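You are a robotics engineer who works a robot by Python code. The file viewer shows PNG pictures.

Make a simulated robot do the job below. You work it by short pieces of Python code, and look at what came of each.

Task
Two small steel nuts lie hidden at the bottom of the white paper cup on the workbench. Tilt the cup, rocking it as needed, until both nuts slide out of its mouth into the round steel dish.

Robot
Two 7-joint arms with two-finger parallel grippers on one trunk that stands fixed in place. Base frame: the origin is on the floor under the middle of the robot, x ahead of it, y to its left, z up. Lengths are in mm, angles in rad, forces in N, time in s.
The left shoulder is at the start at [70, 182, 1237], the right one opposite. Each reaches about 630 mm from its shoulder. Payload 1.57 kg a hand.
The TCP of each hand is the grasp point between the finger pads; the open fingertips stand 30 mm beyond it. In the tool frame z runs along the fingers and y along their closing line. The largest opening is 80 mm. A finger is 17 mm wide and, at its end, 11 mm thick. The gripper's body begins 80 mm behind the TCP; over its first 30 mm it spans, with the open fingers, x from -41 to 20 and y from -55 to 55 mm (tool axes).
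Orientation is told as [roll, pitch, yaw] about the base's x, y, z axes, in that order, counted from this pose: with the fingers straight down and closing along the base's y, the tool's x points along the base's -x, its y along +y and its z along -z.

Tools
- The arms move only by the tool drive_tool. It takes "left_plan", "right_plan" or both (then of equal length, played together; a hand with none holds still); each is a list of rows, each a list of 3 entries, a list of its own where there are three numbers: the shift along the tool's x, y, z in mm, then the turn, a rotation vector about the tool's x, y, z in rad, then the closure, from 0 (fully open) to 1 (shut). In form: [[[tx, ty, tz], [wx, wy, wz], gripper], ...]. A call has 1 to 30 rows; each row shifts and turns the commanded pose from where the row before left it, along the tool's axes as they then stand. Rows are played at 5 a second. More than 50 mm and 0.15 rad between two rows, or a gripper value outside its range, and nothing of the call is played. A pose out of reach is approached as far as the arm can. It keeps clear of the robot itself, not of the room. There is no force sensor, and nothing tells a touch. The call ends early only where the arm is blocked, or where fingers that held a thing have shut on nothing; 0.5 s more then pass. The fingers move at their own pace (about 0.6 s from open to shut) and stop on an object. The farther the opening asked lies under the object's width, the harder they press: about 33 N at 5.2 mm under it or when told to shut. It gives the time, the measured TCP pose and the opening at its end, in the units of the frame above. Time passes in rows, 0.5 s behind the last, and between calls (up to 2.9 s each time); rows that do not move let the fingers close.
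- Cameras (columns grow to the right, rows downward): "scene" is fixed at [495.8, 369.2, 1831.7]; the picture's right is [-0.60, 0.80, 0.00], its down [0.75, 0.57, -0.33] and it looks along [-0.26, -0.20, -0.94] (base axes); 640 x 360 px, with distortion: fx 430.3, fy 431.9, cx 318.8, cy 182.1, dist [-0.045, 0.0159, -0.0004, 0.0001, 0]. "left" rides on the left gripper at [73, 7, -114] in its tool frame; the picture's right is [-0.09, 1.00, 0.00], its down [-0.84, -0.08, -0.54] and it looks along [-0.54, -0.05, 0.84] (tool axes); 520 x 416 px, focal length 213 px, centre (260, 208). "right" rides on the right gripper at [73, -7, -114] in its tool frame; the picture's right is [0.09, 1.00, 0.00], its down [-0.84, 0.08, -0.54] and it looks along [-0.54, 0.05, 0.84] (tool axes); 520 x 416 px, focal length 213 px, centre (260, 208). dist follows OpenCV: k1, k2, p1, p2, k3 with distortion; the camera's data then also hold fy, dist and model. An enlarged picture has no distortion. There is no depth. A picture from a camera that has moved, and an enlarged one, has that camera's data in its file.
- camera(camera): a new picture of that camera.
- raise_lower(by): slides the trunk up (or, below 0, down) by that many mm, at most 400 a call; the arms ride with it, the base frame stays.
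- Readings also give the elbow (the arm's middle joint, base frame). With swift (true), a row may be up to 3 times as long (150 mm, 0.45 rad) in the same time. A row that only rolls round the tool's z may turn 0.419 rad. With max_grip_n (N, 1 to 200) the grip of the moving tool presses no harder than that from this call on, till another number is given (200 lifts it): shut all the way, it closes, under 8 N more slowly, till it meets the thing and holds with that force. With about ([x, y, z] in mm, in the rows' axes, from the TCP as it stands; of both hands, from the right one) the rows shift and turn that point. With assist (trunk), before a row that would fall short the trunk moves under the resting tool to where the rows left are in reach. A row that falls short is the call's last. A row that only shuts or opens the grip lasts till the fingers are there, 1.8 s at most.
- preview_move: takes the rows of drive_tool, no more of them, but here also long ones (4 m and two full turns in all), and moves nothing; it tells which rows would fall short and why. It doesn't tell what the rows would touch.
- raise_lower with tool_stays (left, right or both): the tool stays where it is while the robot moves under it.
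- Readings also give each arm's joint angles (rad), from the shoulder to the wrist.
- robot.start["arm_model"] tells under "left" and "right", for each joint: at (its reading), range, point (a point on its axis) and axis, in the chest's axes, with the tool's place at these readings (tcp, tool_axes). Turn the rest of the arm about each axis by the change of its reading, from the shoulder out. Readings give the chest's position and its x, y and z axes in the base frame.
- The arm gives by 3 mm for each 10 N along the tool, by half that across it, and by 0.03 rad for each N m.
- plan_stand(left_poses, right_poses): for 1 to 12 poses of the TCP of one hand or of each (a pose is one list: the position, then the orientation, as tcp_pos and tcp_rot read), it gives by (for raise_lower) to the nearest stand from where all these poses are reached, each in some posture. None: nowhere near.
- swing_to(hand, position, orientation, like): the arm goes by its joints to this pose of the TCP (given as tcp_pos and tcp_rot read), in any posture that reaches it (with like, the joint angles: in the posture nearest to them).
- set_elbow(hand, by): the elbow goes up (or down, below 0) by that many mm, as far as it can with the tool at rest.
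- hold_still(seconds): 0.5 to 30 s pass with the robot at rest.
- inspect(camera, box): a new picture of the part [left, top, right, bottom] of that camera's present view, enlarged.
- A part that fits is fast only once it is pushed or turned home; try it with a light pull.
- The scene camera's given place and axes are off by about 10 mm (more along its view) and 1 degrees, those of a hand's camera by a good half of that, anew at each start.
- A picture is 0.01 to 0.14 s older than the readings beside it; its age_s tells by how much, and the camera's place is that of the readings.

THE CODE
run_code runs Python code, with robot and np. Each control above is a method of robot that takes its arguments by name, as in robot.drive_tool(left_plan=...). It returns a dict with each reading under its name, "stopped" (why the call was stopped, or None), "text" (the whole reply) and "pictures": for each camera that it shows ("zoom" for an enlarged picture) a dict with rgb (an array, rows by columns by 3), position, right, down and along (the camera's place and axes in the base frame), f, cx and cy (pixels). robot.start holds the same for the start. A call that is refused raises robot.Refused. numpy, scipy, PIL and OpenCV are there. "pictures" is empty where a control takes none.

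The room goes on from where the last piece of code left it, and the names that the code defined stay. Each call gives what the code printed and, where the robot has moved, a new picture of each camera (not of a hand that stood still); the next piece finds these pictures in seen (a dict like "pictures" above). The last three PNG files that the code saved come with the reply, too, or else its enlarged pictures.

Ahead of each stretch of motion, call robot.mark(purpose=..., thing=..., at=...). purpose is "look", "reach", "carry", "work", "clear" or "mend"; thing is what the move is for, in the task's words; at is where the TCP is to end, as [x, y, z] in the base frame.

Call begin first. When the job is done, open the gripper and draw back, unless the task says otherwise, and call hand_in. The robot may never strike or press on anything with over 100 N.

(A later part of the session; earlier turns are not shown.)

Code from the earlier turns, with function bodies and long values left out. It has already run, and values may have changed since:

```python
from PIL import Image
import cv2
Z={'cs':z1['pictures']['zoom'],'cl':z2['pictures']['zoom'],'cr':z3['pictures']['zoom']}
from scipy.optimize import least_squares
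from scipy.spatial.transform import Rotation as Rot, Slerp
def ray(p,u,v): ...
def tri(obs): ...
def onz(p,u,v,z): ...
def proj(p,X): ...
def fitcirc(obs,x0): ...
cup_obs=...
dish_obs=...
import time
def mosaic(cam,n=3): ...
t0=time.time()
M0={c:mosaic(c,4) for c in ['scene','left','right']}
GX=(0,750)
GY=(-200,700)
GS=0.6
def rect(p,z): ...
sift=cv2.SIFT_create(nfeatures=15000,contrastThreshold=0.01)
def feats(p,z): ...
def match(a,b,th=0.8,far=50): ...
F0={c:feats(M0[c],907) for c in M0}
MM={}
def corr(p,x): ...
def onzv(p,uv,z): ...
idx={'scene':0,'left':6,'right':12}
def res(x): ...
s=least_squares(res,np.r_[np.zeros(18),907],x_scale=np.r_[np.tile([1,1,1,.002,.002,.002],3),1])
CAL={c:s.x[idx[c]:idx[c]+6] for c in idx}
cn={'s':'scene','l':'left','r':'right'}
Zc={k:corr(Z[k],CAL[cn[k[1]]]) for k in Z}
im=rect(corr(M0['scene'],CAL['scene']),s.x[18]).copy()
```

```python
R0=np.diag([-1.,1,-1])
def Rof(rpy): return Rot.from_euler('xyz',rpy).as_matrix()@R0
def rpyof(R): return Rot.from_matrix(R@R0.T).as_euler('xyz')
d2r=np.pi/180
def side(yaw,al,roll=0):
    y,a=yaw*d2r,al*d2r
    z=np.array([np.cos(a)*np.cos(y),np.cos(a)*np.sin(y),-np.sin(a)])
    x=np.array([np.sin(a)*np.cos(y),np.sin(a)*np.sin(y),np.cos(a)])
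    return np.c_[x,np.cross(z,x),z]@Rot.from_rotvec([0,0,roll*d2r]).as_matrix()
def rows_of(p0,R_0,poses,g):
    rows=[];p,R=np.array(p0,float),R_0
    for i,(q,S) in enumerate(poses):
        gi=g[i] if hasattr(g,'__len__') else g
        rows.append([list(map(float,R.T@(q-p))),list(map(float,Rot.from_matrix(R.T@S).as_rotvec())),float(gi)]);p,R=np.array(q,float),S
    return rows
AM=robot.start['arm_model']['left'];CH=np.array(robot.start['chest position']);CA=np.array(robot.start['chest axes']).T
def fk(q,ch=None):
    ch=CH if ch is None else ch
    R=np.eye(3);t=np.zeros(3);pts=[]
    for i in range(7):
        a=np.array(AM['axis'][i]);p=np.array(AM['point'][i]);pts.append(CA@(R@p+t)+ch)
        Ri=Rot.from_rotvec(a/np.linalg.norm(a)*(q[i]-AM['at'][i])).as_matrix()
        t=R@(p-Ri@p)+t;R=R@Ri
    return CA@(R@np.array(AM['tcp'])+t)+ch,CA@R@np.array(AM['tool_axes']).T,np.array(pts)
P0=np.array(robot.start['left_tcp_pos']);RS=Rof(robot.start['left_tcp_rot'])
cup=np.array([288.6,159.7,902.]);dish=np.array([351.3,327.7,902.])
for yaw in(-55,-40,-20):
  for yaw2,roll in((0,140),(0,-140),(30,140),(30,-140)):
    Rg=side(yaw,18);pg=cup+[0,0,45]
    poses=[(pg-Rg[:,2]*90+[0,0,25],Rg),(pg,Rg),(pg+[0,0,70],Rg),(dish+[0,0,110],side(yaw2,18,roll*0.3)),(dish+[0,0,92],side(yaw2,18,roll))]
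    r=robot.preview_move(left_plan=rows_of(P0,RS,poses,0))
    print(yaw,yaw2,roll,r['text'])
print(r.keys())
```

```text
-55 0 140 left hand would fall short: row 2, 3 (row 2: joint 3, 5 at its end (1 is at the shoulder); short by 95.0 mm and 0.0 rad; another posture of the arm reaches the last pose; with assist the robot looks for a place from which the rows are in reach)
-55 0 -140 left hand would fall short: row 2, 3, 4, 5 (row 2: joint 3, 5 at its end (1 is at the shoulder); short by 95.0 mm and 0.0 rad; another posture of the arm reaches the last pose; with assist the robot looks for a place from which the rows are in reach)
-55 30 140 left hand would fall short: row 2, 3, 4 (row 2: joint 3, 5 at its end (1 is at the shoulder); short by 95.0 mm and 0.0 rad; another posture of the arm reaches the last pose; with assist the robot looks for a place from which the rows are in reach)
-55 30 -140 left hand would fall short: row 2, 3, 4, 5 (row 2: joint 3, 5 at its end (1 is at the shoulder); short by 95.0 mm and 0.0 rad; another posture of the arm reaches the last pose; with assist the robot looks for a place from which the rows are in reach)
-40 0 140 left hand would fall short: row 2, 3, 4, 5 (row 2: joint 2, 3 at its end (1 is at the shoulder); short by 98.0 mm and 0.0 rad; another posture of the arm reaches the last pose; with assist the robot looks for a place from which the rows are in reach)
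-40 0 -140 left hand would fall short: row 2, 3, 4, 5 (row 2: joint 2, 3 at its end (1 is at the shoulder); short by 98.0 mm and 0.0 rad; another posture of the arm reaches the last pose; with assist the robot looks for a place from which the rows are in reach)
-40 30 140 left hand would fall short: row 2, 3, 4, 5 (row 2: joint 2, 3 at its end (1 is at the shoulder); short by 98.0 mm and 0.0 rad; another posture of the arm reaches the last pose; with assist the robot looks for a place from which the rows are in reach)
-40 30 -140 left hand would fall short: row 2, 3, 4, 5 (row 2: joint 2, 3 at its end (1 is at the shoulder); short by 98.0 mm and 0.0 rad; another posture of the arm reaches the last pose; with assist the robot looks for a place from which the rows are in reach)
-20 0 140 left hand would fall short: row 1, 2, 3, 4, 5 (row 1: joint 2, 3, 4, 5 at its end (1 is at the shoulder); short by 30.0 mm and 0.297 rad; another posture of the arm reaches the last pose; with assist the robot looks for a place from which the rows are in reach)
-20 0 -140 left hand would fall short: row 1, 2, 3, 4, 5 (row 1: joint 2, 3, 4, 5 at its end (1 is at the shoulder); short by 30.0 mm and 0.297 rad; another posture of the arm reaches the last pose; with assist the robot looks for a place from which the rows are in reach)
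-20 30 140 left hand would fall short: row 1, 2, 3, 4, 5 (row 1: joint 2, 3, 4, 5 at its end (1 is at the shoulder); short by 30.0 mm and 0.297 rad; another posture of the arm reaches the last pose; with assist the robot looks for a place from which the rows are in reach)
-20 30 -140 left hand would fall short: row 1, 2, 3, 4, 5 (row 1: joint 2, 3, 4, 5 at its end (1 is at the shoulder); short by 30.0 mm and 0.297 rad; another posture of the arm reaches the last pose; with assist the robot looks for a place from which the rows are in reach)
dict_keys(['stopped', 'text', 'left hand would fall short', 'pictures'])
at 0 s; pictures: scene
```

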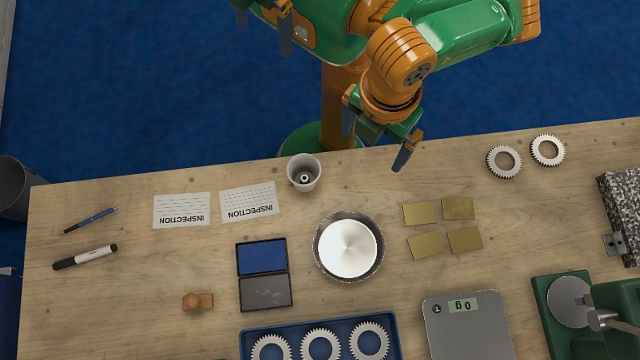

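```python
RNG=np.array(AM['range']);Q0=np.array(AM['at'])
AX=[np.array(a)/np.linalg.norm(a) for a in AM['axis']];PT=[np.array(p) for p in AM['point']]
KK=[np.array([[0,-a[2],a[1]],[a[2],0,-a[0]],[-a[1],a[0],0]]) for a in AX]
TA=Rot.from_matrix(np.array(AM['tool_axes']).T).as_matrix();TC=np.array(AM['tcp'])
def fk(q,dz=0,jac=False):
    R=CA.copy();t=CH+[0,0,dz];pts=[];axs=[]
    for i in range(7):
        pts.append(R@PT[i]+t);axs.append(R@AX[i]);th=q[i]-Q0[i]
        Ri=np.eye(3)+np.sin(th)*KK[i]+(1-np.cos(th))*KK[i]@KK[i]
        t=R@(PT[i]-Ri@PT[i])+t;R=R@Ri
    p=R@TC+t;pts=np.array(pts);axs=np.array(axs)
    if jac: return p,R@TA,pts,np.r_[np.cross(axs,p-pts).T,200*axs.T]
    return p,R@TA,pts
def ik(p,R,q,dz=0,it=80,clip=True):
    q=np.array(q,float)
    for k in range(it):
        a,B,pts,J=fk(q,dz,True)
        e=np.r_[p-a,200*Rot.from_matrix(R@B.T).as_rotvec()]
        if np.linalg.norm(e)<0.3: return q,True
        d=J.T@np.linalg.solve(J@J.T+100*np.eye(6),e);d*=min(1,0.4/np.abs(d).max())
        q=q+d
        if clip:q=np.clip(q,RNG[:,0],RNG[:,1])
    return q,False
def marg(q): return np.minimum(q-RNG[:,0],RNG[:,1]-q).min()
rng=np.random.default_rng(0)
def sols(p,R,dz=0,n=150):
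    out={}
    for k in range(n):
        q,ok=ik(p,R,rng.uniform(RNG[:,0],RNG[:,1]),dz,40)
        if ok:
            el=fk(q,dz)[2][3]
            if el[1]<200: continue
            key=(q[1]>np.pi/2,q[5]>0,q[2]>0,q[4]>0,q[6]>0)
            if key not in out or marg(q)>marg(out[key][0]): out[key]=(q,el)
    return sorted(out.values(),key=lambda s:-marg(s[0]))
for dz in (0,-100):
 for yaw,al,roll in [(-55,20,0),(-35,20,0),(-45,30,180),(-20,35,180)]:
    print('dz',dz,yaw,al,roll)
    for q,el in sols(cup+[0,0,45],side(yaw,al,roll),dz): print('   ',q.round(2),el.round(0),round(marg(q),2))
```

```text
dz 0 -55 20 0
    [-0.49  0.25  0.47  1.9  -1.5   1.31 -1.5 ] [ -11.  246. 1045.] 0.61
    [-0.58  0.44  0.33  1.9   1.79 -1.09  1.6 ] [ -18.  281. 1064.] 0.58
    [-0.63  1.16 -0.23  1.9  -0.26  0.5  -2.29] [  33.  379. 1151.] 0.52
    [-0.68  0.95 -0.01  1.9   2.41 -0.61  1.24] [   7.  358. 1125.] 0.45
    [ 0.51  1.42 -1.64  1.9  -2.46 -0.59  0.08] [  95.  394. 1190.] 0.4
    [-0.3   1.36 -0.72  1.9   0.34  0.51 -2.79] [  68.  392. 1176.] 0.21
    [ 2.78  1.8   2.5   1.9   0.28  0.5  -2.74] [  64.  391. 1174.] 0.06
    [ 1.28  1.34 -2.52  1.9  -2.19 -0.72 -0.12] [ 125.  391. 1203.] 0.04
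    [ 2.97  1.76  2.27  1.9  -2.72 -0.52  0.29] [  74.  393. 1179.] 0.0
dz 0 -35 20 0
    [ 0.21  1.38 -1.52  2.12 -1.65 -0.71 -0.73] [  84.  392. 1177.] 0.39
    [-0.58  1.27 -0.62  2.12  1.33  0.49  2.47] [  43.  386. 1165.] 0.39
    [-0.76  0.16  0.35  2.12 -1.55  0.82 -1.45] [ -63.  223. 1069.] 0.39
    [-0.88  0.7   0.04  2.12  2.23 -0.25  1.31] [ -44.  323. 1116.] 0.27
    [-0.87  0.9  -0.09  2.12  0.13  0.16 -2.79] [ -22.  351. 1133.] 0.21
    [-0.87  0.93 -0.12  2.12 -2.78 -0.17  0.14] [ -17.  355. 1136.] 0.09
    [-0.88  0.82 -0.04  2.12  2.78 -0.17  0.82] [ -31.  341. 1126.] 0.09
    [2.92 1.78 2.1  2.12 1.44 0.62 2.42] [  67.  391. 1173.] 0.04
    [ 2.97  1.78  2.05  2.12 -1.7  -0.63 -0.72] [  69.  391. 1173.] 0.0
dz 0 -45 30 180
    [-0.76  1.35 -0.25  2.18  1.17  0.13 -0.43] [  49.  393. 1186.] 0.33
    [ 0.84  1.5  -1.97  2.19 -1.63 -0.37  2.48] [  90.  398. 1208.] 0.33
    [-0.69  0.39  0.34  2.19 -1.73  0.94  2.01] [ -41.  271. 1072.] 0.33
    [-0.82  1.28 -0.14  2.19  0.57  0.06  0.13] [  36.  389. 1177.] 0.33
    [-0.54  0.07  0.52  2.19  1.28 -1.3  -1.22] [ -26.  207. 1043.] 0.33
    [-0.84  1.24 -0.1   2.19 -0.18  0.05  0.87] [  30.  387. 1173.] 0.32
    [-0.84  1.19 -0.07  2.19  2.27 -0.08 -1.6 ] [  23.  384. 1168.] 0.31
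    [-0.83  1.26 -0.13  2.19 -2.79 -0.05 -2.79] [  34.  389. 1176.] 0.07
    [ 2.65  1.69  2.57  2.19 -1.73 -0.24  2.52] [  69.  397. 1197.] 0.0
    [ 2.65  1.69  2.57  2.19  1.41  0.24 -0.62] [  69.  397. 1197.] 0.0
dz 0 -20 35 180
    [-0.47  1.23 -0.69  2.45 -0.65 -0.76  1.43] [  46.  383. 1155.] 0.06
    [-0.86  0.36  0.07  2.45 -2.7   0.62  2.94] [ -71.  259. 1089.] 0.06
    [-0.87  0.43  0.03  2.45  0.36 -0.59 -0.08] [ -67.  273. 1093.] 0.06
    [-0.72  1.07 -0.38  2.45  2.64  0.65 -1.98] [  12.  369. 1140.] 0.06
    [-0.87  0.48  0.01  2.45  0.3  -0.57  0.01] [ -64.  282. 1096.] 0.06
    [ 2.86  1.85  2.23  2.45 -0.7  -0.81  1.53] [  61.  386. 1161.] 0.06
    [ 2.73  1.88  2.37  2.45  2.47  0.78 -1.67] [  52.  384. 1157.] 0.06
    [-0.87  0.57 -0.03  2.46  0.18 -0.55  0.19] [ -56.  299. 1102.] 0.06
dz -100 -55 20 0
    [-0.04  1.87 -0.94  2.3  -2.3  -0.56  0.13] [  85.  396. 1184.] 0.21
    [-0.58  2.09 -0.6   2.3  -1.97 -0.84 -0.14] [ 139.  377. 1211.] 0.21
    [-0.36  0.19  0.72  2.3  -1.53  1.59 -1.01] [ 11. 237. 934.] 0.21
    [ 0.49  1.8  -1.37  2.3   0.57  0.46 -2.77] [  60.  399. 1167.] 0.21
    [-0.83  0.78  0.55  2.3   1.97 -0.84  1.95] [ -26.  344. 1026.] 0.21
    [ 1.46  1.86 -2.18  2.3  -0.11  0.4  -2.13] [  23.  396. 1131.] 0.21
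    [ 1.8   1.96 -2.42  2.3   2.63 -0.45  1.39] [   5.  389. 1106.] 0.15
    [-0.77  2.27 -0.55  2.3   1.3   1.05  2.91] [ 175.  357. 1219.] 0.09
    [1.8  0.18 2.42 2.3  1.66 1.94 2.83] [ 280.  236. 1170.] 0.07
    [ 1.95  0.36  2.5   2.3  -1.58 -1.69 -0.32] [ 261.  272. 1196.] 0.06
dz -100 -35 20 0
dz -100 -45 30 180
dz -100 -20 35 180
at 0 s; pictures: none, as the robot has not moved
```

```python
def interp(poses,ds=15,dr=0.08):
    out=[]
    for (p,R),(q,S) in zip(poses[:-1],poses[1:]):
        w=Rot.from_matrix(R.T@S).as_rotvec();n=max(1,int(np.ceil(max(np.linalg.norm(q-p)/ds,np.linalg.norm(w)/dr))))
        for k in range(1,n+1): out.append((p+(q-p)*k/n,R@Rot.from_rotvec(w*k/n).as_matrix()))
    return out
def track(poses,q,dz=0,show=True):
    qs=[]
    for a,b in zip(poses[:-1],poses[1:]):
        ok=True
        for p,R in interp([a,b]):
            q,o=ik(p,R,q,dz);ok&=o
        qs.append(q)
        if show:print('  ',b[0].round(0),q.round(2),fk(q,dz)[2][3].round(0),round(marg(q),2),ok)
    return qs
AL=18
for yaw in (-55,):
    Rg=side(yaw,AL);pg=cup+[0,0,45];pre=pg-Rg[:,2]*100+[0,0,12]
    qp,ok=ik(pre,Rg,[-0.6,1.0,-0.1,1.7,2.4,-0.7,1.2]);print(pre,qp.round(2),ok)
    for t in np.linspace(0,1,11):
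        p,R,pts=fk(Q0+(qp-Q0)*t);print(round(t,1),p.round(0),R[:,2].round(2),'elbow',pts[3].round(0),'wrist',pts[5].round(0))
    for yaw2 in(-30,-10,15):
        print(yaw2)
        track([(pre,Rg),(pg,Rg),(pg+[0,0,60],Rg),(dish+[0,20,115],side(yaw2,AL,50)),(dish+[10,30,92],side(yaw2,AL,100)),(dish+[10,25,92],side(yaw2,AL,160))],qp)
```

```text
[234.0496 237.606  989.9017] [-1.15  0.87  0.57  1.84  2.58 -1.03  1.12] True
0.0 [ 265.  280. 1263.] [ 0.  0. -1.] elbow [  83.  330. 1399.] wrist [ 265.  280. 1473.]
0.1 [ 279.  269. 1225.] [-0.05 -0.18 -0.98] elbow [ 100.  352. 1373.] wrist [ 289.  307. 1432.]
0.2 [ 287.  255. 1190.] [-0.09 -0.36 -0.93] elbow [ 111.  370. 1343.] wrist [ 305.  331. 1385.]
0.3 [ 290.  242. 1157.] [-0.11 -0.53 -0.84] elbow [ 114.  384. 1310.] wrist [ 313.  352. 1334.]
0.4 [ 289.  230. 1128.] [-0.1  -0.67 -0.74] elbow [ 109.  394. 1277.] wrist [ 310.  370. 1283.]
0.5 [ 287.  220. 1102.] [-0.06 -0.78 -0.62] elbow [  97.  399. 1245.] wrist [ 299.  385. 1232.]
0.6 [ 282.  214. 1078.] [ 0.02 -0.86 -0.5 ] elbow [  77.  400. 1217.] wrist [ 277.  395. 1184.]
0.7 [ 275.  212. 1056.] [ 0.13 -0.91 -0.4 ] elbow [  52.  395. 1194.] wrist [ 247.  403. 1140.]
0.8 [ 266.  216. 1034.] [ 0.27 -0.9  -0.33] elbow [  22.  387. 1177.] wrist [ 210.  406. 1104.]
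0.9 [ 253.  224. 1012.] [ 0.41 -0.86 -0.3 ] elbow [ -10.  373. 1169.] wrist [ 167.  405. 1075.]
1.0 [234. 238. 990.] [ 0.55 -0.78 -0.31] elbow [ -43.  356. 1168.] wrist [ 120.  401. 1055.]
-30
   [289. 160. 947.] [-0.66  0.92 -0.02  1.86  2.45 -0.65  1.18] [   5.  354. 1120.] 0.42 True
   [ 289.  160. 1007.] [-0.95  1.06  0.29  2.13  2.51 -0.54  1.32] [   0.  375. 1162.] 0.2 True
   [ 351.  348. 1017.] [-0.71  0.91  0.6   1.58  2.4  -0.86  0.7 ] [   2.  361. 1132.] 0.44 True
   [361. 358. 994.] [-0.45  0.8   0.55  1.4   2.19 -1.02 -0.14] [  24.  346. 1101.] 0.67 True
   [361. 353. 994.] [-0.37  0.69  0.64  1.43  2.   -1.11 -1.1 ] [  28.  330. 1082.] 0.78 True
-10
   [289. 160. 947.] [-0.66  0.92 -0.02  1.86  2.45 -0.65  1.18] [   5.  354. 1120.] 0.42 True
   [ 289.  160. 1007.] [-0.95  1.06  0.29  2.13  2.51 -0.54  1.32] [   0.  375. 1162.] 0.2 True
   [ 351.  348. 1017.] [-0.95  0.8   0.61  1.98  2.21 -0.27  0.97] [ -36.  347. 1141.] 0.2 True
   [361. 358. 994.] [-0.68  0.64  0.58  1.82  1.93 -0.48  0.2 ] [ -22.  322. 1097.] 0.47 True
   [361. 353. 994.] [-0.6   0.53  0.63  1.85  1.75 -0.6  -0.76] [ -19.  303. 1078.] 0.55 True
15
   [289. 160. 947.] [-0.66  0.92 -0.02  1.86  2.45 -0.65  1.18] [   5.  354. 1120.] 0.42 True
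   [ 289.  160. 1007.] [-0.95  1.06  0.29  2.13  2.51 -0.54  1.32] [   0.  375. 1162.] 0.2 True
   [ 351.  348. 1017.] [-0.62  0.24  0.52  2.3   0.39 -0.54  2.36] [ -36.  243. 1056.] 0.22 True
   [361. 358. 994.] [-0.66  0.45  0.39  2.15  0.03 -0.39  1.98] [ -33.  284. 1074.] 0.37 True
   [361. 353. 994.] [-0.75  0.66  0.28  2.16 -0.42 -0.46  1.53] [ -29.  320. 1100.] 0.35 True
at 0 s; pictures: none, as the robot has not moved
```

```python
for yaw in(-50,):
    Rg=side(yaw,AL);pg=cup+[0,0,45];pre=pg-Rg[:,2]*105+[0,0,5]
    q,ok=ik(pre,Rg,[-0.3,0.1,0.6,1.7,1.7,-1.2,1.2])
    nprev=None
    for k in range(26):
        J=fk(q,0,True)[3];n=np.linalg.svd(J)[2][-1]
        n=n*np.sign(n[1]) if nprev is None else n*np.sign(n@nprev)
        nprev=n;q,ok=ik(pre,Rg,q+0.2*n,clip=False)
        print(q.round(2),fk(q)[2][3].round(0),round(marg(q),2))
```

```text
[-0.81  0.35  0.79  1.89  2.03 -1.4   1.5 ] [ -64.  271. 1089.] 0.34
[-0.89  0.43  0.73  1.89  2.12 -1.3   1.44] [ -70.  286. 1105.] 0.26
[-0.97  0.51  0.68  1.89  2.22 -1.2   1.37] [ -72.  301. 1121.] 0.18
[-1.05  0.6   0.64  1.89  2.32 -1.11  1.29] [ -71.  315. 1137.] 0.1
[-1.12  0.68  0.6   1.89  2.43 -1.04  1.2 ] [ -68.  328. 1152.] 0.03
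[-1.19  0.76  0.57  1.89  2.55 -0.98  1.11] [ -63.  340. 1166.] -0.04
[-1.26  0.84  0.55  1.89  2.68 -0.93  1.  ] [ -56.  351. 1179.] -0.11
[-1.33  0.91  0.53  1.89  2.8  -0.89  0.89] [ -47.  361. 1190.] -0.18
[-1.4   0.98  0.53  1.89  2.93 -0.87  0.78] [ -38.  369. 1201.] -0.25
[-1.48  1.05  0.53  1.89  3.06 -0.85  0.67] [ -27.  376. 1210.] -0.33
[-1.56  1.12  0.54  1.89  3.19 -0.85  0.56] [ -15.  383. 1219.] -0.41
[-1.66  1.18  0.57  1.89  3.31 -0.86  0.46] [  -4.  388. 1226.] -0.51
[-1.77  1.24  0.61  1.89  3.42 -0.88  0.36] [   8.  392. 1232.] -0.62
[-1.89  1.29  0.68  1.89  3.51 -0.9   0.28] [  19.  395. 1237.] -0.74
[-2.03  1.33  0.77  1.89  3.59 -0.92  0.21] [  29.  397. 1241.] -0.88
[-2.17  1.36  0.88  1.89  3.65 -0.94  0.16] [  37.  398. 1243.] -1.02
[-2.32  1.38  0.99  1.89  3.7  -0.96  0.12] [  44.  399. 1245.] -1.17
[-2.47  1.4   1.11  1.89  3.74 -0.98  0.09] [  51.  400. 1247.] -1.32
[-2.62  1.41  1.24  1.89  3.78 -1.    0.06] [  56.  400. 1248.] -1.46
[-2.76  1.41  1.36  1.89  3.81 -1.02  0.03] [  61.  400. 1249.] -1.61
[-2.91  1.42  1.49  1.89  3.84 -1.03  0.01] [  65.  401. 1250.] -1.76
[-3.06  1.42  1.62  1.89  3.86 -1.05 -0.01] [  70.  401. 1250.] -1.91
[-3.21  1.41  1.75  1.89  3.89 -1.06 -0.03] [  75.  400. 1251.] -2.06
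[-3.36  1.41  1.88  1.89  3.92 -1.08 -0.05] [  79.  400. 1251.] -2.21
[-3.51  1.4   2.    1.89  3.95 -1.1  -0.08] [  85.  400. 1252.] -2.36
[-3.66  1.38  2.13  1.89  3.98 -1.13 -0.1 ] [  91.  399. 1252.] -2.51
at 0 s; pictures: none, as the robot has not moved
```

```python
YAW=-52
Rg=side(YAW,AL);pg=cup+[0,0,45];pre=pg-Rg[:,2]*105+[0,0,8]
qp,ok=ik(pre,Rg,[-0.88,0.45,0.73,1.87,2.14,-1.3,1.42]);print(pre,qp.round(2),ok)
path=[fk(Q0+(qp-Q0)*t) for t in np.linspace(0,1,11)]
for p,R,pts in path: print(p.round(0),R[:,2].round(2),'wrist',pts[5].round(0))
clear=min(np.linalg.norm(p+R@np.array([0,sy*45,30])-(cup+[0,0,70])) for p,R,_ in path for sy in(-1,1));print('tip to cup centre',clear)
assert ok and clear>70
robot.mark(purpose='reach',thing='white paper cup',at=[float(v) for v in pg])
r=robot.swing_to(hand='left',position=[float(v) for v in pre],orientation=[float(v) for v in rpyof(Rg)],like=[float(v) for v in qp])
print(r['text'])
```

```text
[227.1195 238.3915 987.4468] [-0.88  0.48  0.73  1.87  2.14 -1.31  1.44] True
[ 265.  280. 1263.] [ 0.  0. -1.] wrist [ 265.  280. 1473.]
[ 277.  277. 1228.] [-0.02 -0.17 -0.99] wrist [ 282.  312. 1435.]
[ 285.  271. 1193.] [-0.04 -0.34 -0.94] wrist [ 293.  342. 1391.]
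[ 288.  263. 1160.] [-0.04 -0.49 -0.87] wrist [ 296.  367. 1343.]
[ 288.  255. 1130.] [-0.02 -0.63 -0.78] wrist [ 292.  387. 1293.]
[ 285.  247. 1102.] [ 0.03 -0.74 -0.67] wrist [ 278.  402. 1243.]
[ 279.  240. 1076.] [ 0.11 -0.82 -0.56] wrist [ 257.  412. 1195.]
[ 271.  236. 1052.] [ 0.21 -0.86 -0.46] wrist [ 227.  417. 1150.]
[ 260.  234. 1030.] [ 0.33 -0.86 -0.38] wrist [ 191.  415. 1110.]
[ 246.  235. 1008.] [ 0.46 -0.83 -0.33] wrist [ 149.  408. 1077.]
[227. 238. 987.] [ 0.59 -0.75 -0.31] wrist [ 104.  396. 1053.]
tip to cup centre 78.21084458842789
t: 3.8
left_tcp_pos: [227.5, 238.9, 986.2]
left_tcp_rot: [0.007, 1.253, 2.24]
left_finger_gap: 80.1
left_joint angles: [-0.887, 0.469, 0.737, 1.89, 2.128, -1.312, 1.457]
left_elbow: [-64.7, 293.3, 1104.6]
right_tcp_pos: [224.8, 41.6, 1282.4]
right_tcp_rot: [-0.001, 0.001, 0.0]
right_finger_gap: 80.0
right_joint angles: [2.452, -0.075, -1.354, 1.21, -0.74, 1.923, -1.599]
right_elbow: [204.4, -142.9, 1408.8]
trunk travel left (down, up): [-875.0, 65.0]
chest position: [1.2, 2.0, 1237.0]
chest axes: [[1.0, 0.0, -0.0007], [0.0, 1.0, -0.0018], [0.0007, 0.0018, 1.0]]
at 4 s; pictures: scene, left
```

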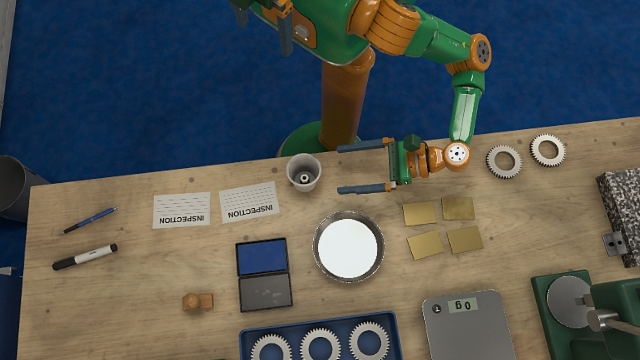

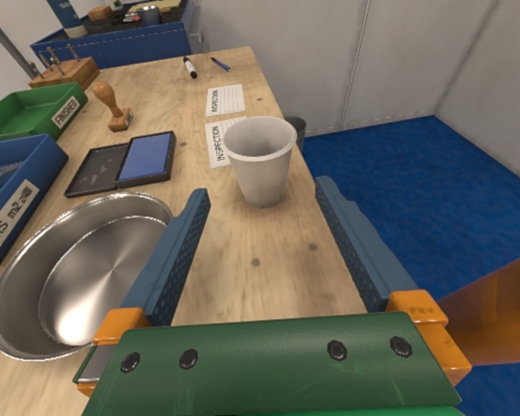

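```python
last=r
M1=mosaic('left',4);S1=mosaic('scene',4)
Image.fromarray(M1['rgb']).save('m1.jpg')
F1=feats(corr(M1,CAL['left']),902)
Fs=feats(corr(M0['scene'],CAL['scene']),902);Fl=feats(corr(M0['left'],CAL['left']),902);Fr=feats(corr(M0['right'],CAL['right']),902)
V=dict(M0);V['l1']=M1;vid={'scene':0,'left':6,'right':12,'l1':6}
for n,F in(('scene',Fs),('left',Fl),('right',Fr)):
    MM[n,'l1']=match(F,F1);print(n,len(MM[n,'l1'][0]))
def cams(x):
    C={c:corr(V[c],x[vid[c]:vid[c]+6]) for c in V}
    C['left']=corr(C['left'],x[19:25]);C['l1']=corr(C['l1'],x[25:31]);return C
def res(x):
    C=cams(x);r=[]
    for (a,b),(ua,ub) in MM.items():
        r.append(((proj(C[b],onzv(C[a],ua,x[18]))-ub)/2).ravel())
    r.append(x[:6]/np.array([8,8,14,.012,.012,.012]));r.append(x[6:18]/np.tile([4,4,4,.007,.007,.007],2))
    r.append(x[19:]/np.tile([1,1,1,.003,.003,.003],2))
    return np.concatenate(r)
s=least_squares(res,np.r_[s.x[:19],np.zeros(12)],x_scale=np.r_[np.tile([1,1,1,.002,.002,.002],3),1,np.tile([1,1,1,.002,.002,.002],2)])
print(s.x,np.std(s.fun));print(np.sqrt(np.diag(np.linalg.inv(s.jac.T@s.jac))))
C=cams(s.x);CAL={c:s.x[idx[c]:idx[c]+6] for c in idx};ZT=s.x[18]
def withcam(z,c):
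    q=dict(z)
    for k in('position','right','down','along'):q[k]=c[k]
    return q
Zc={k:withcam(Z[k],C[cn[k[1]]]) for k in Z}
print('dish c',tri([(Zc['ds'],310,180),(Zc['dl'],251.5,206.5),(Zc['dr'],233.5,205.5)]))
print('nut',tri([(Zc['cs'],316.5,208.5),(Zc['cl'],294,180),(Zc['cr'],224.5,166.5)]))
cr=fitcirc([(Zc[k],o[1]) for k,o in zip(['cs','cl','cr'],cup_obs)],[200,100,950,35]);print('cup rim',cr)
dr=fitcirc([(Zc[k],o[1]) for k,o in zip(['ds','dl','dr'],dish_obs)],[200,100,950,35]);print('dish rim',dr)
cr=cr[0];dr=dr[0]
def circ(c,rad,n=48):
    a=np.linspace(0,2*np.pi,n,endpoint=False);return np.array(c)+rad*np.c_[np.cos(a),np.sin(a),0*a]
im=M1['rgb'].copy()
Pn=np.array(last['left_tcp_pos']);Rn=Rof(last['left_tcp_rot'])
tips=np.array([Pn+Rn@np.array([sx*5,sy*40,zz]) for sx in(-1,1) for sy in(-1,1) for zz in (30,0)])
for P in(circ(cr[:3],cr[3]),circ([cr[0],cr[1],ZT],24.5),circ(dr[:3],dr[3]),tips):
    for u,v in proj(C['l1'],P): cv2.circle(im,(int(u),int(v)),2,(255,0,0),-1)
Image.fromarray(im[350:1480,:1500]).save('ov.png')
Image.fromarray(S1['rgb'][400:1150,1050:2050]).save('sc.png')
```

```text
scene 704
left 355
right 576
[ -5.7736  13.6518  -2.0794  -0.02    -0.0022  -0.0142  -1.3995  -3.6797  -4.3578   0.0002   0.0028   0.0108   4.4928  -0.6278   3.3777   0.0017   0.0022
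  -0.0002 900.4192  -0.1417  -0.1071  -0.5306   0.0003   0.0007   0.0021   0.0525  -0.122    0.258   -0.0003  -0.0002  -0.0002] 0.2373608384692935
[2.1312 1.8804 4.2738 0.0006 0.0011 0.0027 0.9547 0.9834 2.6755 0.002  0.002  0.003  1.7686 1.0168 2.6901 0.0004 0.0016 0.0024 3.0884 0.9815 0.9826 0.9192
 0.0021 0.0026 0.0021 0.9814 0.9861 0.9249 0.0021 0.0026 0.002 ]
dish c (array([350.9, 329.4, 912.3]), [np.float64(0.4), np.float64(0.2), np.float64(0.2)])
nut (array([288.1, 161.4, 926.5]), [np.float64(0.1), np.float64(0.1), np.float64(0.1)])
cup rim (array([287.9, 161.6, 980.8,  36.9]), np.float64(0.26))
dish rim (array([350.8, 329.5, 941.9,  75. ]), np.float64(0.13))
at 4 s; pictures: ov.png, sc.png
```

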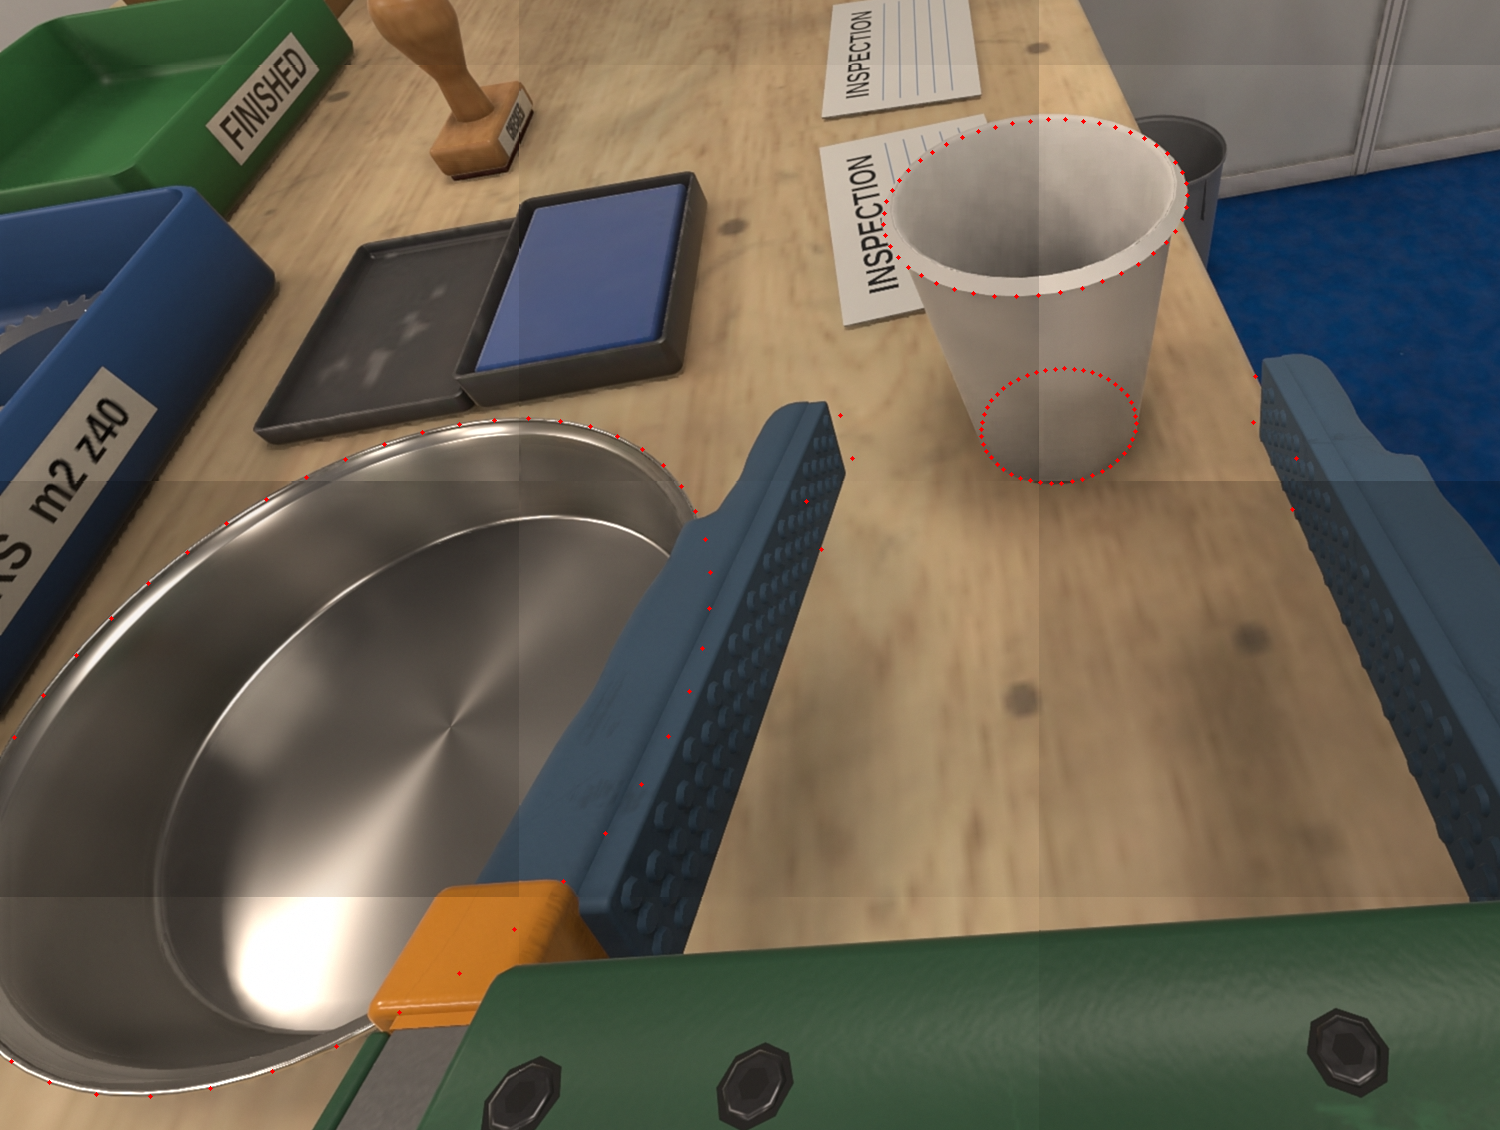

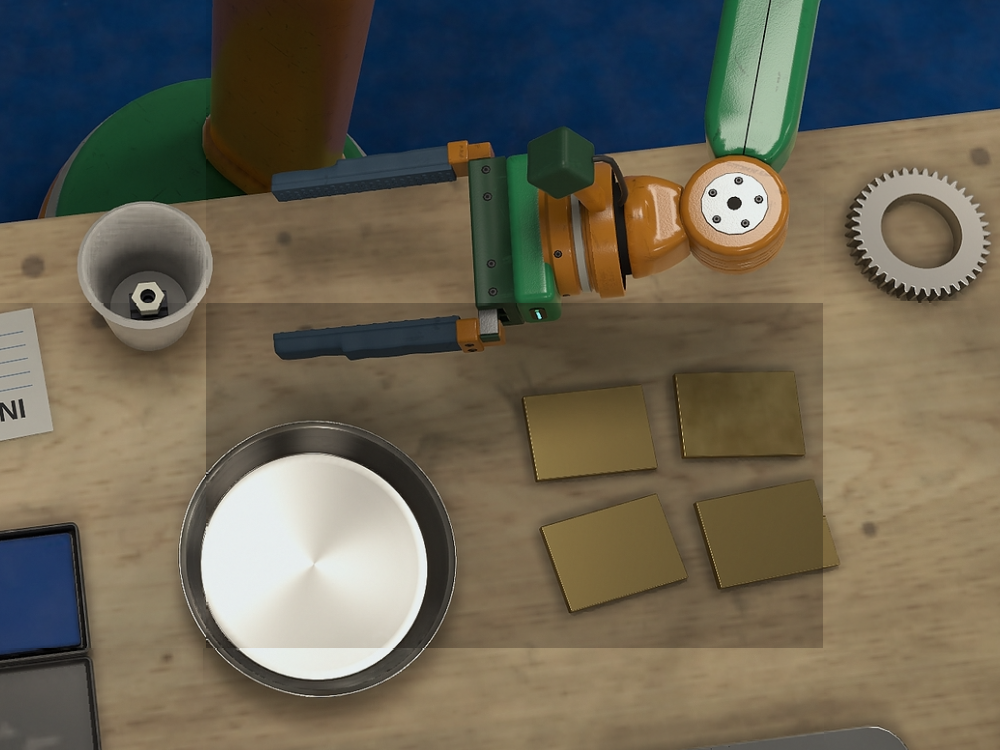

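```python
cup=np.array([288.0,161.5,ZT]);dish=np.array([350.8,329.5,ZT]);DR=941.9;DF=912.3
HG=45;pg=cup+[0,0,HG]
def box(x,y,z,st=5):
    g=[np.linspace(a,b,int(abs(b-a)/st)+2) for a,b in(x,y,z)];return np.array(np.meshgrid(*g)).reshape(3,-1).T
HAND=np.r_[box((-9,9),(31,44),(-10,30)),box((-9,9),(-44,-31),(-10,30)),box((-10,10),(31,50),(-80,-10)),box((-10,10),(-50,-31),(-80,-10)),box((-41,20),(-55,55),(-125,-80)),box((-42,42),(-42,42),(-245,-125),8),box((55,105),(-15,30),(-155,-105))]
CUPW=np.concatenate([circ([0,0,h],25.5+9.7*h/80) for h in np.linspace(0,80,17)]+[circ([0,0,81],37.2)])-[0,0,HG]
CUPT=CUPW@Rg;AT=Rg.T@np.array([0,0,1.])
def dclear(P):
    rr=np.hypot(P[:,0]-dish[0],P[:,1]-dish[1]);Q=np.c_[rr,P[:,2]];d=[]
    for a,b in(((0,DF),(63,DF)),((63,DF),(72,DR)),((72,DR),(75,DR)),((75,DR),(68,ZT)),((68,ZT),(900,ZT))):
        a=np.array(a);b=np.array(b);t=np.clip((Q-a)@(b-a)/((b-a)@(b-a)),0,1);d.append(np.linalg.norm(Q-a-t[:,None]*(b-a),axis=1).min())
    return round(min(d),1)
def lipoff(R):
    a=R@AT;d=np.array([0,0,-1.])+a*a[2];d/=np.linalg.norm(d);return a*(81-HG)+36*d
def tilt(R): return np.degrees(np.arccos(np.clip((R@AT)[2],-1,1)))
YAW2=-25
pd_=np.array([np.cos((YAW2-118)*d2r),np.sin((YAW2-118)*d2r),0])
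def pourpose(phi):
    R=side(YAW2,AL,phi)
    z=np.interp(phi,[45,60,75,90,105,120,180],[992,978,963,950,942,939,939])
    lip=dish-pd_*np.interp(phi,[45,90,180],[16,12,10]);lip[2]=z
    return lip-lipoff(R),R
for phi in range(45,181,15):
    p,R=pourpose(phi);print(phi,round(tilt(R)),p.round(0),'hand',dclear(p+HAND@R.T),'cup',dclear(p+CUPT@R.T))
def ss(t): t=np.clip(t,0,1);return t*t*(3-2*t)
def bez(P,t):
    P=[np.array(p,float) for p in P]
    while len(P)>1:P=[a+(b-a)*t for a,b in zip(P[:-1],P[1:])]
    return P[0]
pe,Re=pourpose(45)
def carry(u):
    p=bez([pg,pg+[0,0,85],pe+[-40,-100,12],pe],u)
    return p,side(YAW+(YAW2-YAW)*ss((u-0.12)/0.8),AL,45*np.clip((u-0.5)/0.5,0,1)**1.6)
NC=18
CARRY=[carry(0.35*t+0.65*ss(t) if t>0.5 else ss(t)) for t in np.arange(1,NC+1)/NC]
for p,R in CARRY:print(p.round(0),round(tilt(R)),'hand',dclear(p+HAND@R.T),'cup',dclear(p+CUPT@R.T))
w=Rot.from_matrix(Rn.T@Rg).as_rotvec()
APP=[(bez([Pn,pg-Rg[:,2]*50,pg],ss(t)),Rn@Rot.from_rotvec(w*ss(t)).as_matrix()) for t in np.arange(1,9)/8]
print('approach',[dclear(p+(HAND*[1,1.15,1])@R.T) for p,R in APP])
rw=rows_of(pg,Rg,CARRY,1);print(max(np.linalg.norm(x[0]) for x in rw),max(np.linalg.norm(x[1]) for x in rw))
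pl=APP[3::4]+CARRY[2::3]+[pourpose(f) for f in(75,105,135,165,135,90,45)]+CARRY[::-1][3::3]+[(pg,Rg),(Pn,Rn)]
print(len(pl),robot.preview_move(left_plan=rows_of(Pn,Rn,pl,0))['text'])
```

```text
45 43 [391. 382. 990.] hand 17.2 cup 0.9
60 57 [391. 379. 988.] hand 10.7 cup 6.1
75 71 [390. 373. 985.] hand 5.8 cup 8.2
90 85 [387. 366. 982.] hand 3.1 cup 10.3
105 98 [383. 357. 983.] hand 2.4 cup 16.4
120 111 [376. 349. 985.] hand 5.5 cup 25.6
135 123 [369. 341. 989.] hand 15.5 cup 25.7
150 133 [361. 336. 990.] hand 21.2 cup 25.9
165 141 [354. 336. 990.] hand 17.8 cup 25.9
180 144 [352. 339. 989.] hand 21.5 cup 26.0
[288. 162. 948.] 0 hand 22.9 cup 2.2
[288. 162. 954.] 0 hand 22.5 cup 8.3
[289. 163. 962.] 0 hand 22.0 cup 17.1
[291. 167. 972.] 0 hand 23.8 cup 27.0
[294. 173. 982.] 0 hand 28.6 cup 36.9
[299. 183. 991.] 0 hand 35.0 cup 45.5
[306. 197. 998.] 0 hand 41.4 cup 40.8
[ 315.  214. 1002.] 0 hand 45.8 cup 25.4
[ 324.  234. 1004.] 0 hand 44.7 cup 17.2
[ 334.  254. 1004.] 2 hand 45.6 cup 17.2
[ 343.  274. 1003.] 6 hand 44.4 cup 13.8
[ 353.  295. 1001.] 11 hand 33.9 cup 21.9
[362. 315. 999.] 17 hand 29.0 cup 32.2
[370. 333. 996.] 23 hand 23.2 cup 23.9
[377. 350. 994.] 29 hand 17.6 cup 14.6
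[383. 364. 992.] 35 hand 16.2 cup 6.9
[388. 375. 991.] 39 hand 20.2 cup 0.2
[391. 382. 990.] 43 hand 17.2 cup 0.9
approach [np.float64(38.9), np.float64(36.4), np.float64(31.4), np.float64(25.6), np.float64(18.2), np.float64(15.1), np.float64(14.7), np.float64(14.7)]
22.72223900507843 0.10825155998709526
22 every row is in reach
at 4 s; pictures: scene
```

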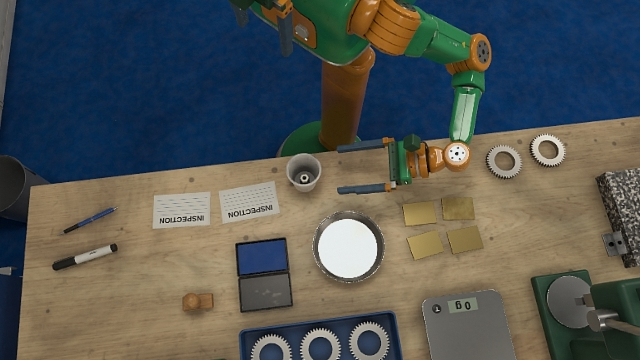

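```python
APP=[(bez([Pn,pg-Rg[:,2]*50,pg],ss(t)),Rg) for t in np.arange(1,9)/8]
robot.mark(purpose='reach',thing='white paper cup',at=[float(v) for v in pg])
r=robot.drive_tool(left_plan=rows_of(Pn,Rg,APP,0)+[[[0,0,0],[0,0,0],1.0]],max_grip_n=8)
print(r['text']);last=r
z=robot.inspect(camera='left',box=[150,110,370,320])['pictures']['zoom'];G0=z
Image.fromarray(z['rgb']).save('a.png')
z=robot.inspect(camera='scene',box=[260,130,400,220])['pictures']['zoom']
Image.fromarray(z['rgb']).save('b.png')
```

```text
t: 7.5
left_tcp_pos: [288.8, 161.6, 946.5]
left_tcp_rot: [0.013, 1.255, 2.246]
left_finger_gap: 59.3
left_joint angles: [-0.618, 0.421, 0.33, 1.906, 1.841, -1.033, 1.559]
left_elbow: [-24.6, 281.9, 1063.6]
right_tcp_pos: [225.0, 41.4, 1282.3]
right_tcp_rot: [-0.001, 0.001, 0.0]
right_finger_gap: 80.0
right_joint angles: [2.452, -0.079, -1.356, 1.208, -0.742, 1.923, -1.599]
right_elbow: [200.9, -145.1, 1405.6]
left joints allow a turn about the tool's z of: [4.538, -2.094]
trunk travel left (down, up): [-875.0, 65.0]
chest position: [1.3, 0.2, 1237.2]
chest axes: [[1.0, 0.0, -0.0009], [0.0, 1.0, -0.0012], [0.0009, 0.0012, 1.0]]
at 7 s; pictures: scene, left, a.png, b.png
```

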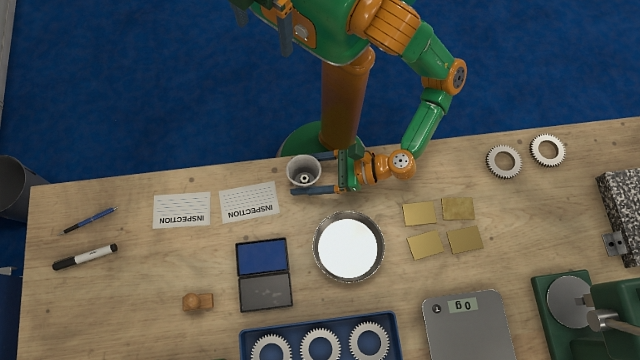

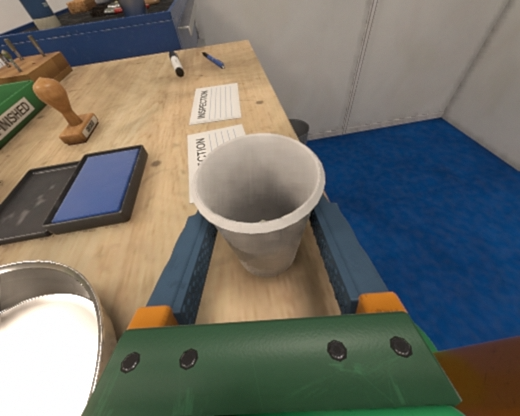

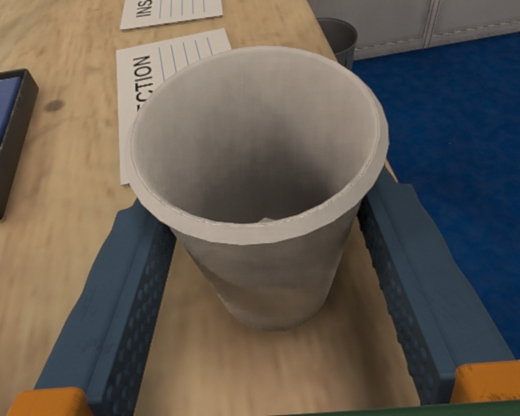

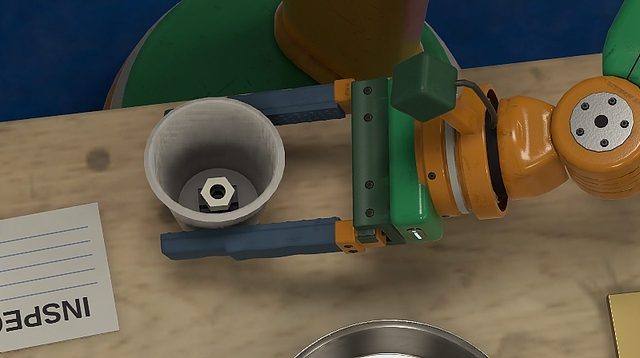

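```python
from scipy.interpolate import PchipInterpolator as PI
_pp=PI([45,60,75,90,105,120,135,150,165,180],
 [[381,357,1007],[384,361,1004],[385,362,1000],[384,361,996],[382,357,994],[376,349,992],[369,342,990],[362,338,990],[357,338,990],[354,340,990]])
def pourpose(phi): return _pp(phi),side(YAW2,AL,phi)
for phi in range(45,181,15):
    p,R=pourpose(phi);print(phi,round(tilt(R)),p.round(0),'lip',(p+lipoff(R)-[dish[0],dish[1],DF]).round(0),'hand',dclear(p+HAND@R.T),'cup',dclear(p+CUPT@R.T))
pe,Re=pourpose(45)
def carry(u):
    p=bez([pg,pg+[0,0,92],pe+[-42,-95,8],pe],u)
    return p,side(YAW+(YAW2-YAW)*ss((u-0.12)/0.8),AL,45*np.clip((u-0.5)/0.5,0,1)**1.8)
CARRY=[carry(0.35*t+0.65*ss(t) if t>0.5 else ss(t)) for t in np.arange(1,NC+1)/NC]
for p,R in CARRY:print(p.round(0),round(tilt(R)),'hand',dclear(p+HAND@R.T),'cup',dclear(p+CUPT@R.T))
pl=CARRY+[pourpose(f) for f in range(60,166,15)]
print(robot.preview_move(left_plan=rows_of(pg,Rg,pl,1))['text'])
```

```text
45 43 [ 381.  357. 1007.] lip [  3. -16.  97.] hand 27.5 cup 21.4
60 57 [ 384.  361. 1004.] lip [ 5. -9. 81.] hand 29.7 cup 16.4
75 71 [ 385.  362. 1000.] lip [ 6. -3. 66.] hand 20.8 cup 20.1
90 85 [384. 361. 996.] lip [ 7.  2. 51.] hand 11.8 cup 24.1
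105 98 [382. 357. 994.] lip [ 9.  7. 41.] hand 7.0 cup 27.4
120 111 [376. 349. 992.] lip [ 9.  7. 33.] hand 10.3 cup 32.1
135 123 [369. 342. 990.] lip [ 9.  7. 28.] hand 16.0 cup 26.9
150 133 [362. 338. 990.] lip [10.  8. 27.] hand 21.3 cup 26.0
165 141 [357. 338. 990.] lip [12.  8. 27.] hand 18.2 cup 26.3
180 144 [354. 340. 990.] lip [10.  7. 27.] hand 22.2 cup 26.2
[288. 162. 948.] 0 hand 22.9 cup 2.4
[288. 162. 954.] 0 hand 22.6 cup 9.1
[289. 163. 964.] 0 hand 22.8 cup 18.6
[290. 166. 975.] 0 hand 26.3 cup 29.6
[293. 172. 986.] 0 hand 32.9 cup 40.7
[297. 180. 996.] 0 hand 40.8 cup 50.7
[ 303.  192. 1004.] 0 hand 48.1 cup 48.7
[ 310.  206. 1010.] 0 hand 54.0 cup 37.4
[ 319.  224. 1014.] 0 hand 55.9 cup 28.7
[ 327.  241. 1015.] 1 hand 56.3 cup 28.5
[ 336.  259. 1015.] 5 hand 58.7 cup 27.5
[ 344.  277. 1014.] 9 hand 51.9 cup 24.0
[ 353.  295. 1013.] 15 hand 42.5 cup 30.9
[ 360.  311. 1011.] 21 hand 37.7 cup 39.3
[ 367.  327. 1010.] 28 hand 34.0 cup 36.2
[ 373.  340. 1009.] 34 hand 29.7 cup 30.6
[ 378.  350. 1008.] 39 hand 27.7 cup 25.4
[ 381.  357. 1007.] 43 hand 27.5 cup 21.4
every row is in reach
at 7 s; pictures: scene
```

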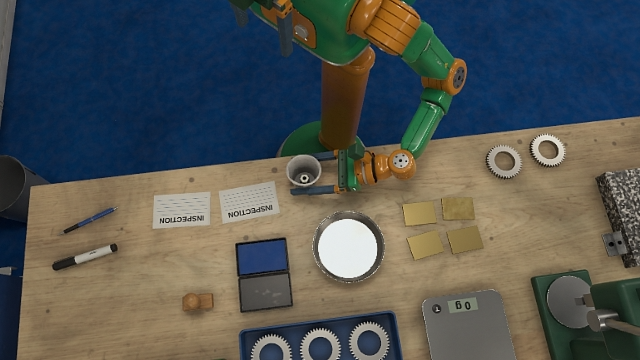

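```python
robot.mark(purpose='carry',thing='white paper cup',at=[float(v) for v in pe])
r=robot.drive_tool(left_plan=rows_of(pg,Rg,CARRY,1));cur=CARRY[-1]
print(r['text']);last=r
print('rot err',Rot.from_matrix(Rof(r['left_tcp_rot']).T@cur[1]).as_rotvec())
z=robot.inspect(camera='left',box=[150,110,370,320])['pictures']['zoom']
Image.fromarray(z['rgb']).save('a.png')
z=robot.inspect(camera='scene',box=[290,195,440,300])['pictures']['zoom']
Image.fromarray(z['rgb']).save('b.png')
z=robot.inspect(camera='right',box=[325,120,465,250])['pictures']['zoom']
Image.fromarray(z['rgb']).save('c.png')
```

```text
t: 11.6
left_tcp_pos: [379.6, 355.7, 1007.4]
left_tcp_rot: [-1.14, 0.741, 1.432]
left_finger_gap: 52.4
left_joint angles: [-0.337, 0.642, 0.67, 1.555, 1.859, -1.037, 1.08]
left_elbow: [31.7, 323.7, 1075.2]
right_tcp_pos: [225.1, 41.4, 1282.5]
right_tcp_rot: [-0.001, 0.001, 0.0]
right_finger_gap: 80.0
right_joint angles: [2.454, -0.073, -1.354, 1.215, -0.74, 1.923, -1.595]
right_elbow: [202.4, -143.9, 1409.7]
left joints allow a turn about the tool's z of: [4.014, -2.443]
trunk travel left (down, up): [-875.0, 65.0]
chest position: [1.3, 1.8, 1238.0]
chest axes: [[1.0, 0.0, -0.0013], [0.0, 1.0, -0.002], [0.0013, 0.002, 1.0]]
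rot err [ 0.0015 -0.0029  0.0024]
at 12 s; pictures: scene, left, a.png, b.png, c.png
```

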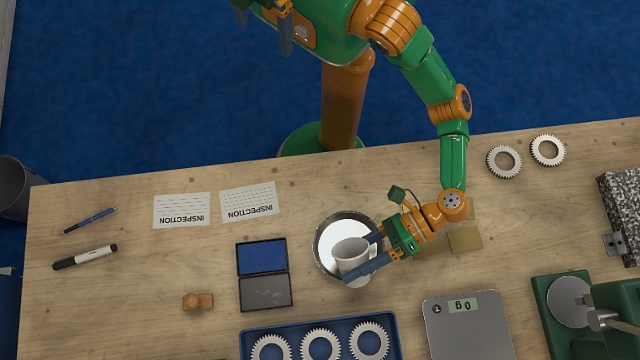

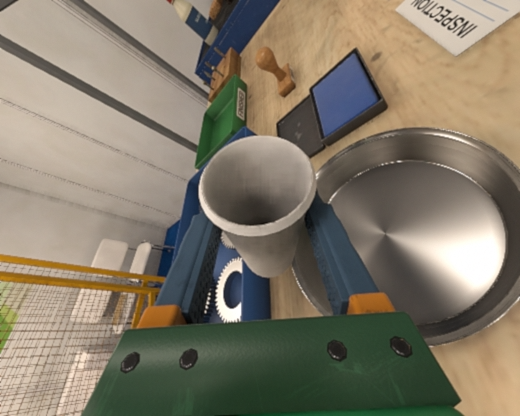

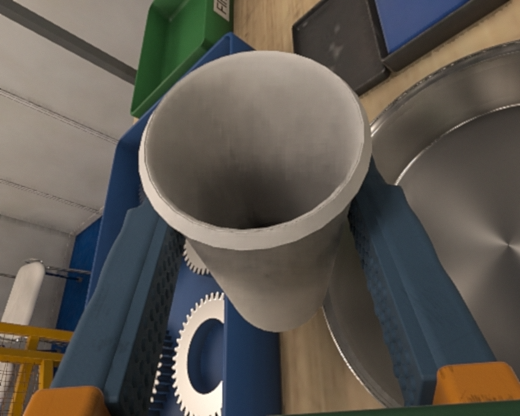

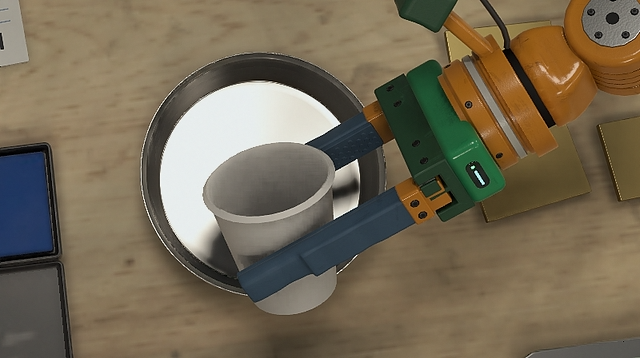

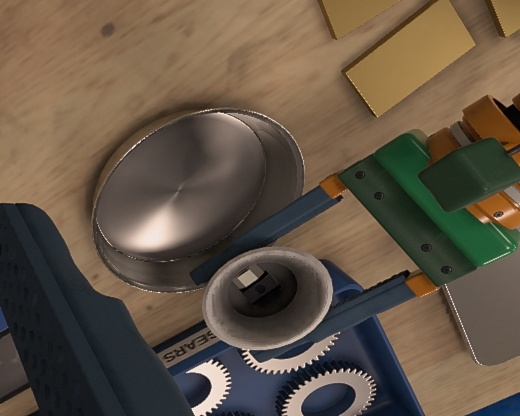

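```python
rr=robot.inspect(camera='right',box=[360,180,440,245]);print(rr['text'])
Image.fromarray(rr['pictures']['zoom']['rgb']).save('c.png')
z=robot.inspect(camera='scene',box=[315,225,400,295])['pictures']['zoom']
Image.fromarray(z['rgb']).save('b.png')
z=robot.inspect(camera='left',box=[150,110,370,320])['pictures']['zoom']
Pm=np.array(last['left_tcp_pos']);Rm=Rof(last['left_tcp_rot'])
im=z['rgb'].copy()
for u,v in proj(corr(z,CAL['left']),Pm+np.r_[CUPT[:48],CUPT[-48:]]@Rm.T): cv2.circle(im,(int(u),int(v)),1,(255,0,0),-1)
im0=G0['rgb'].copy()
for u,v in proj(corr(z,CAL['left']),Pm+np.r_[CUPT[:48],CUPT[-48:]]@Rm.T): cv2.circle(im0,(int(u),int(v)),1,(255,0,0),-1)
Image.fromarray(np.hstack([im0,im])).save('a.png')
```

```text
6.40 times; it has an f, cx and cy of its own
at 12 s; pictures: c.png, b.png, a.png
```

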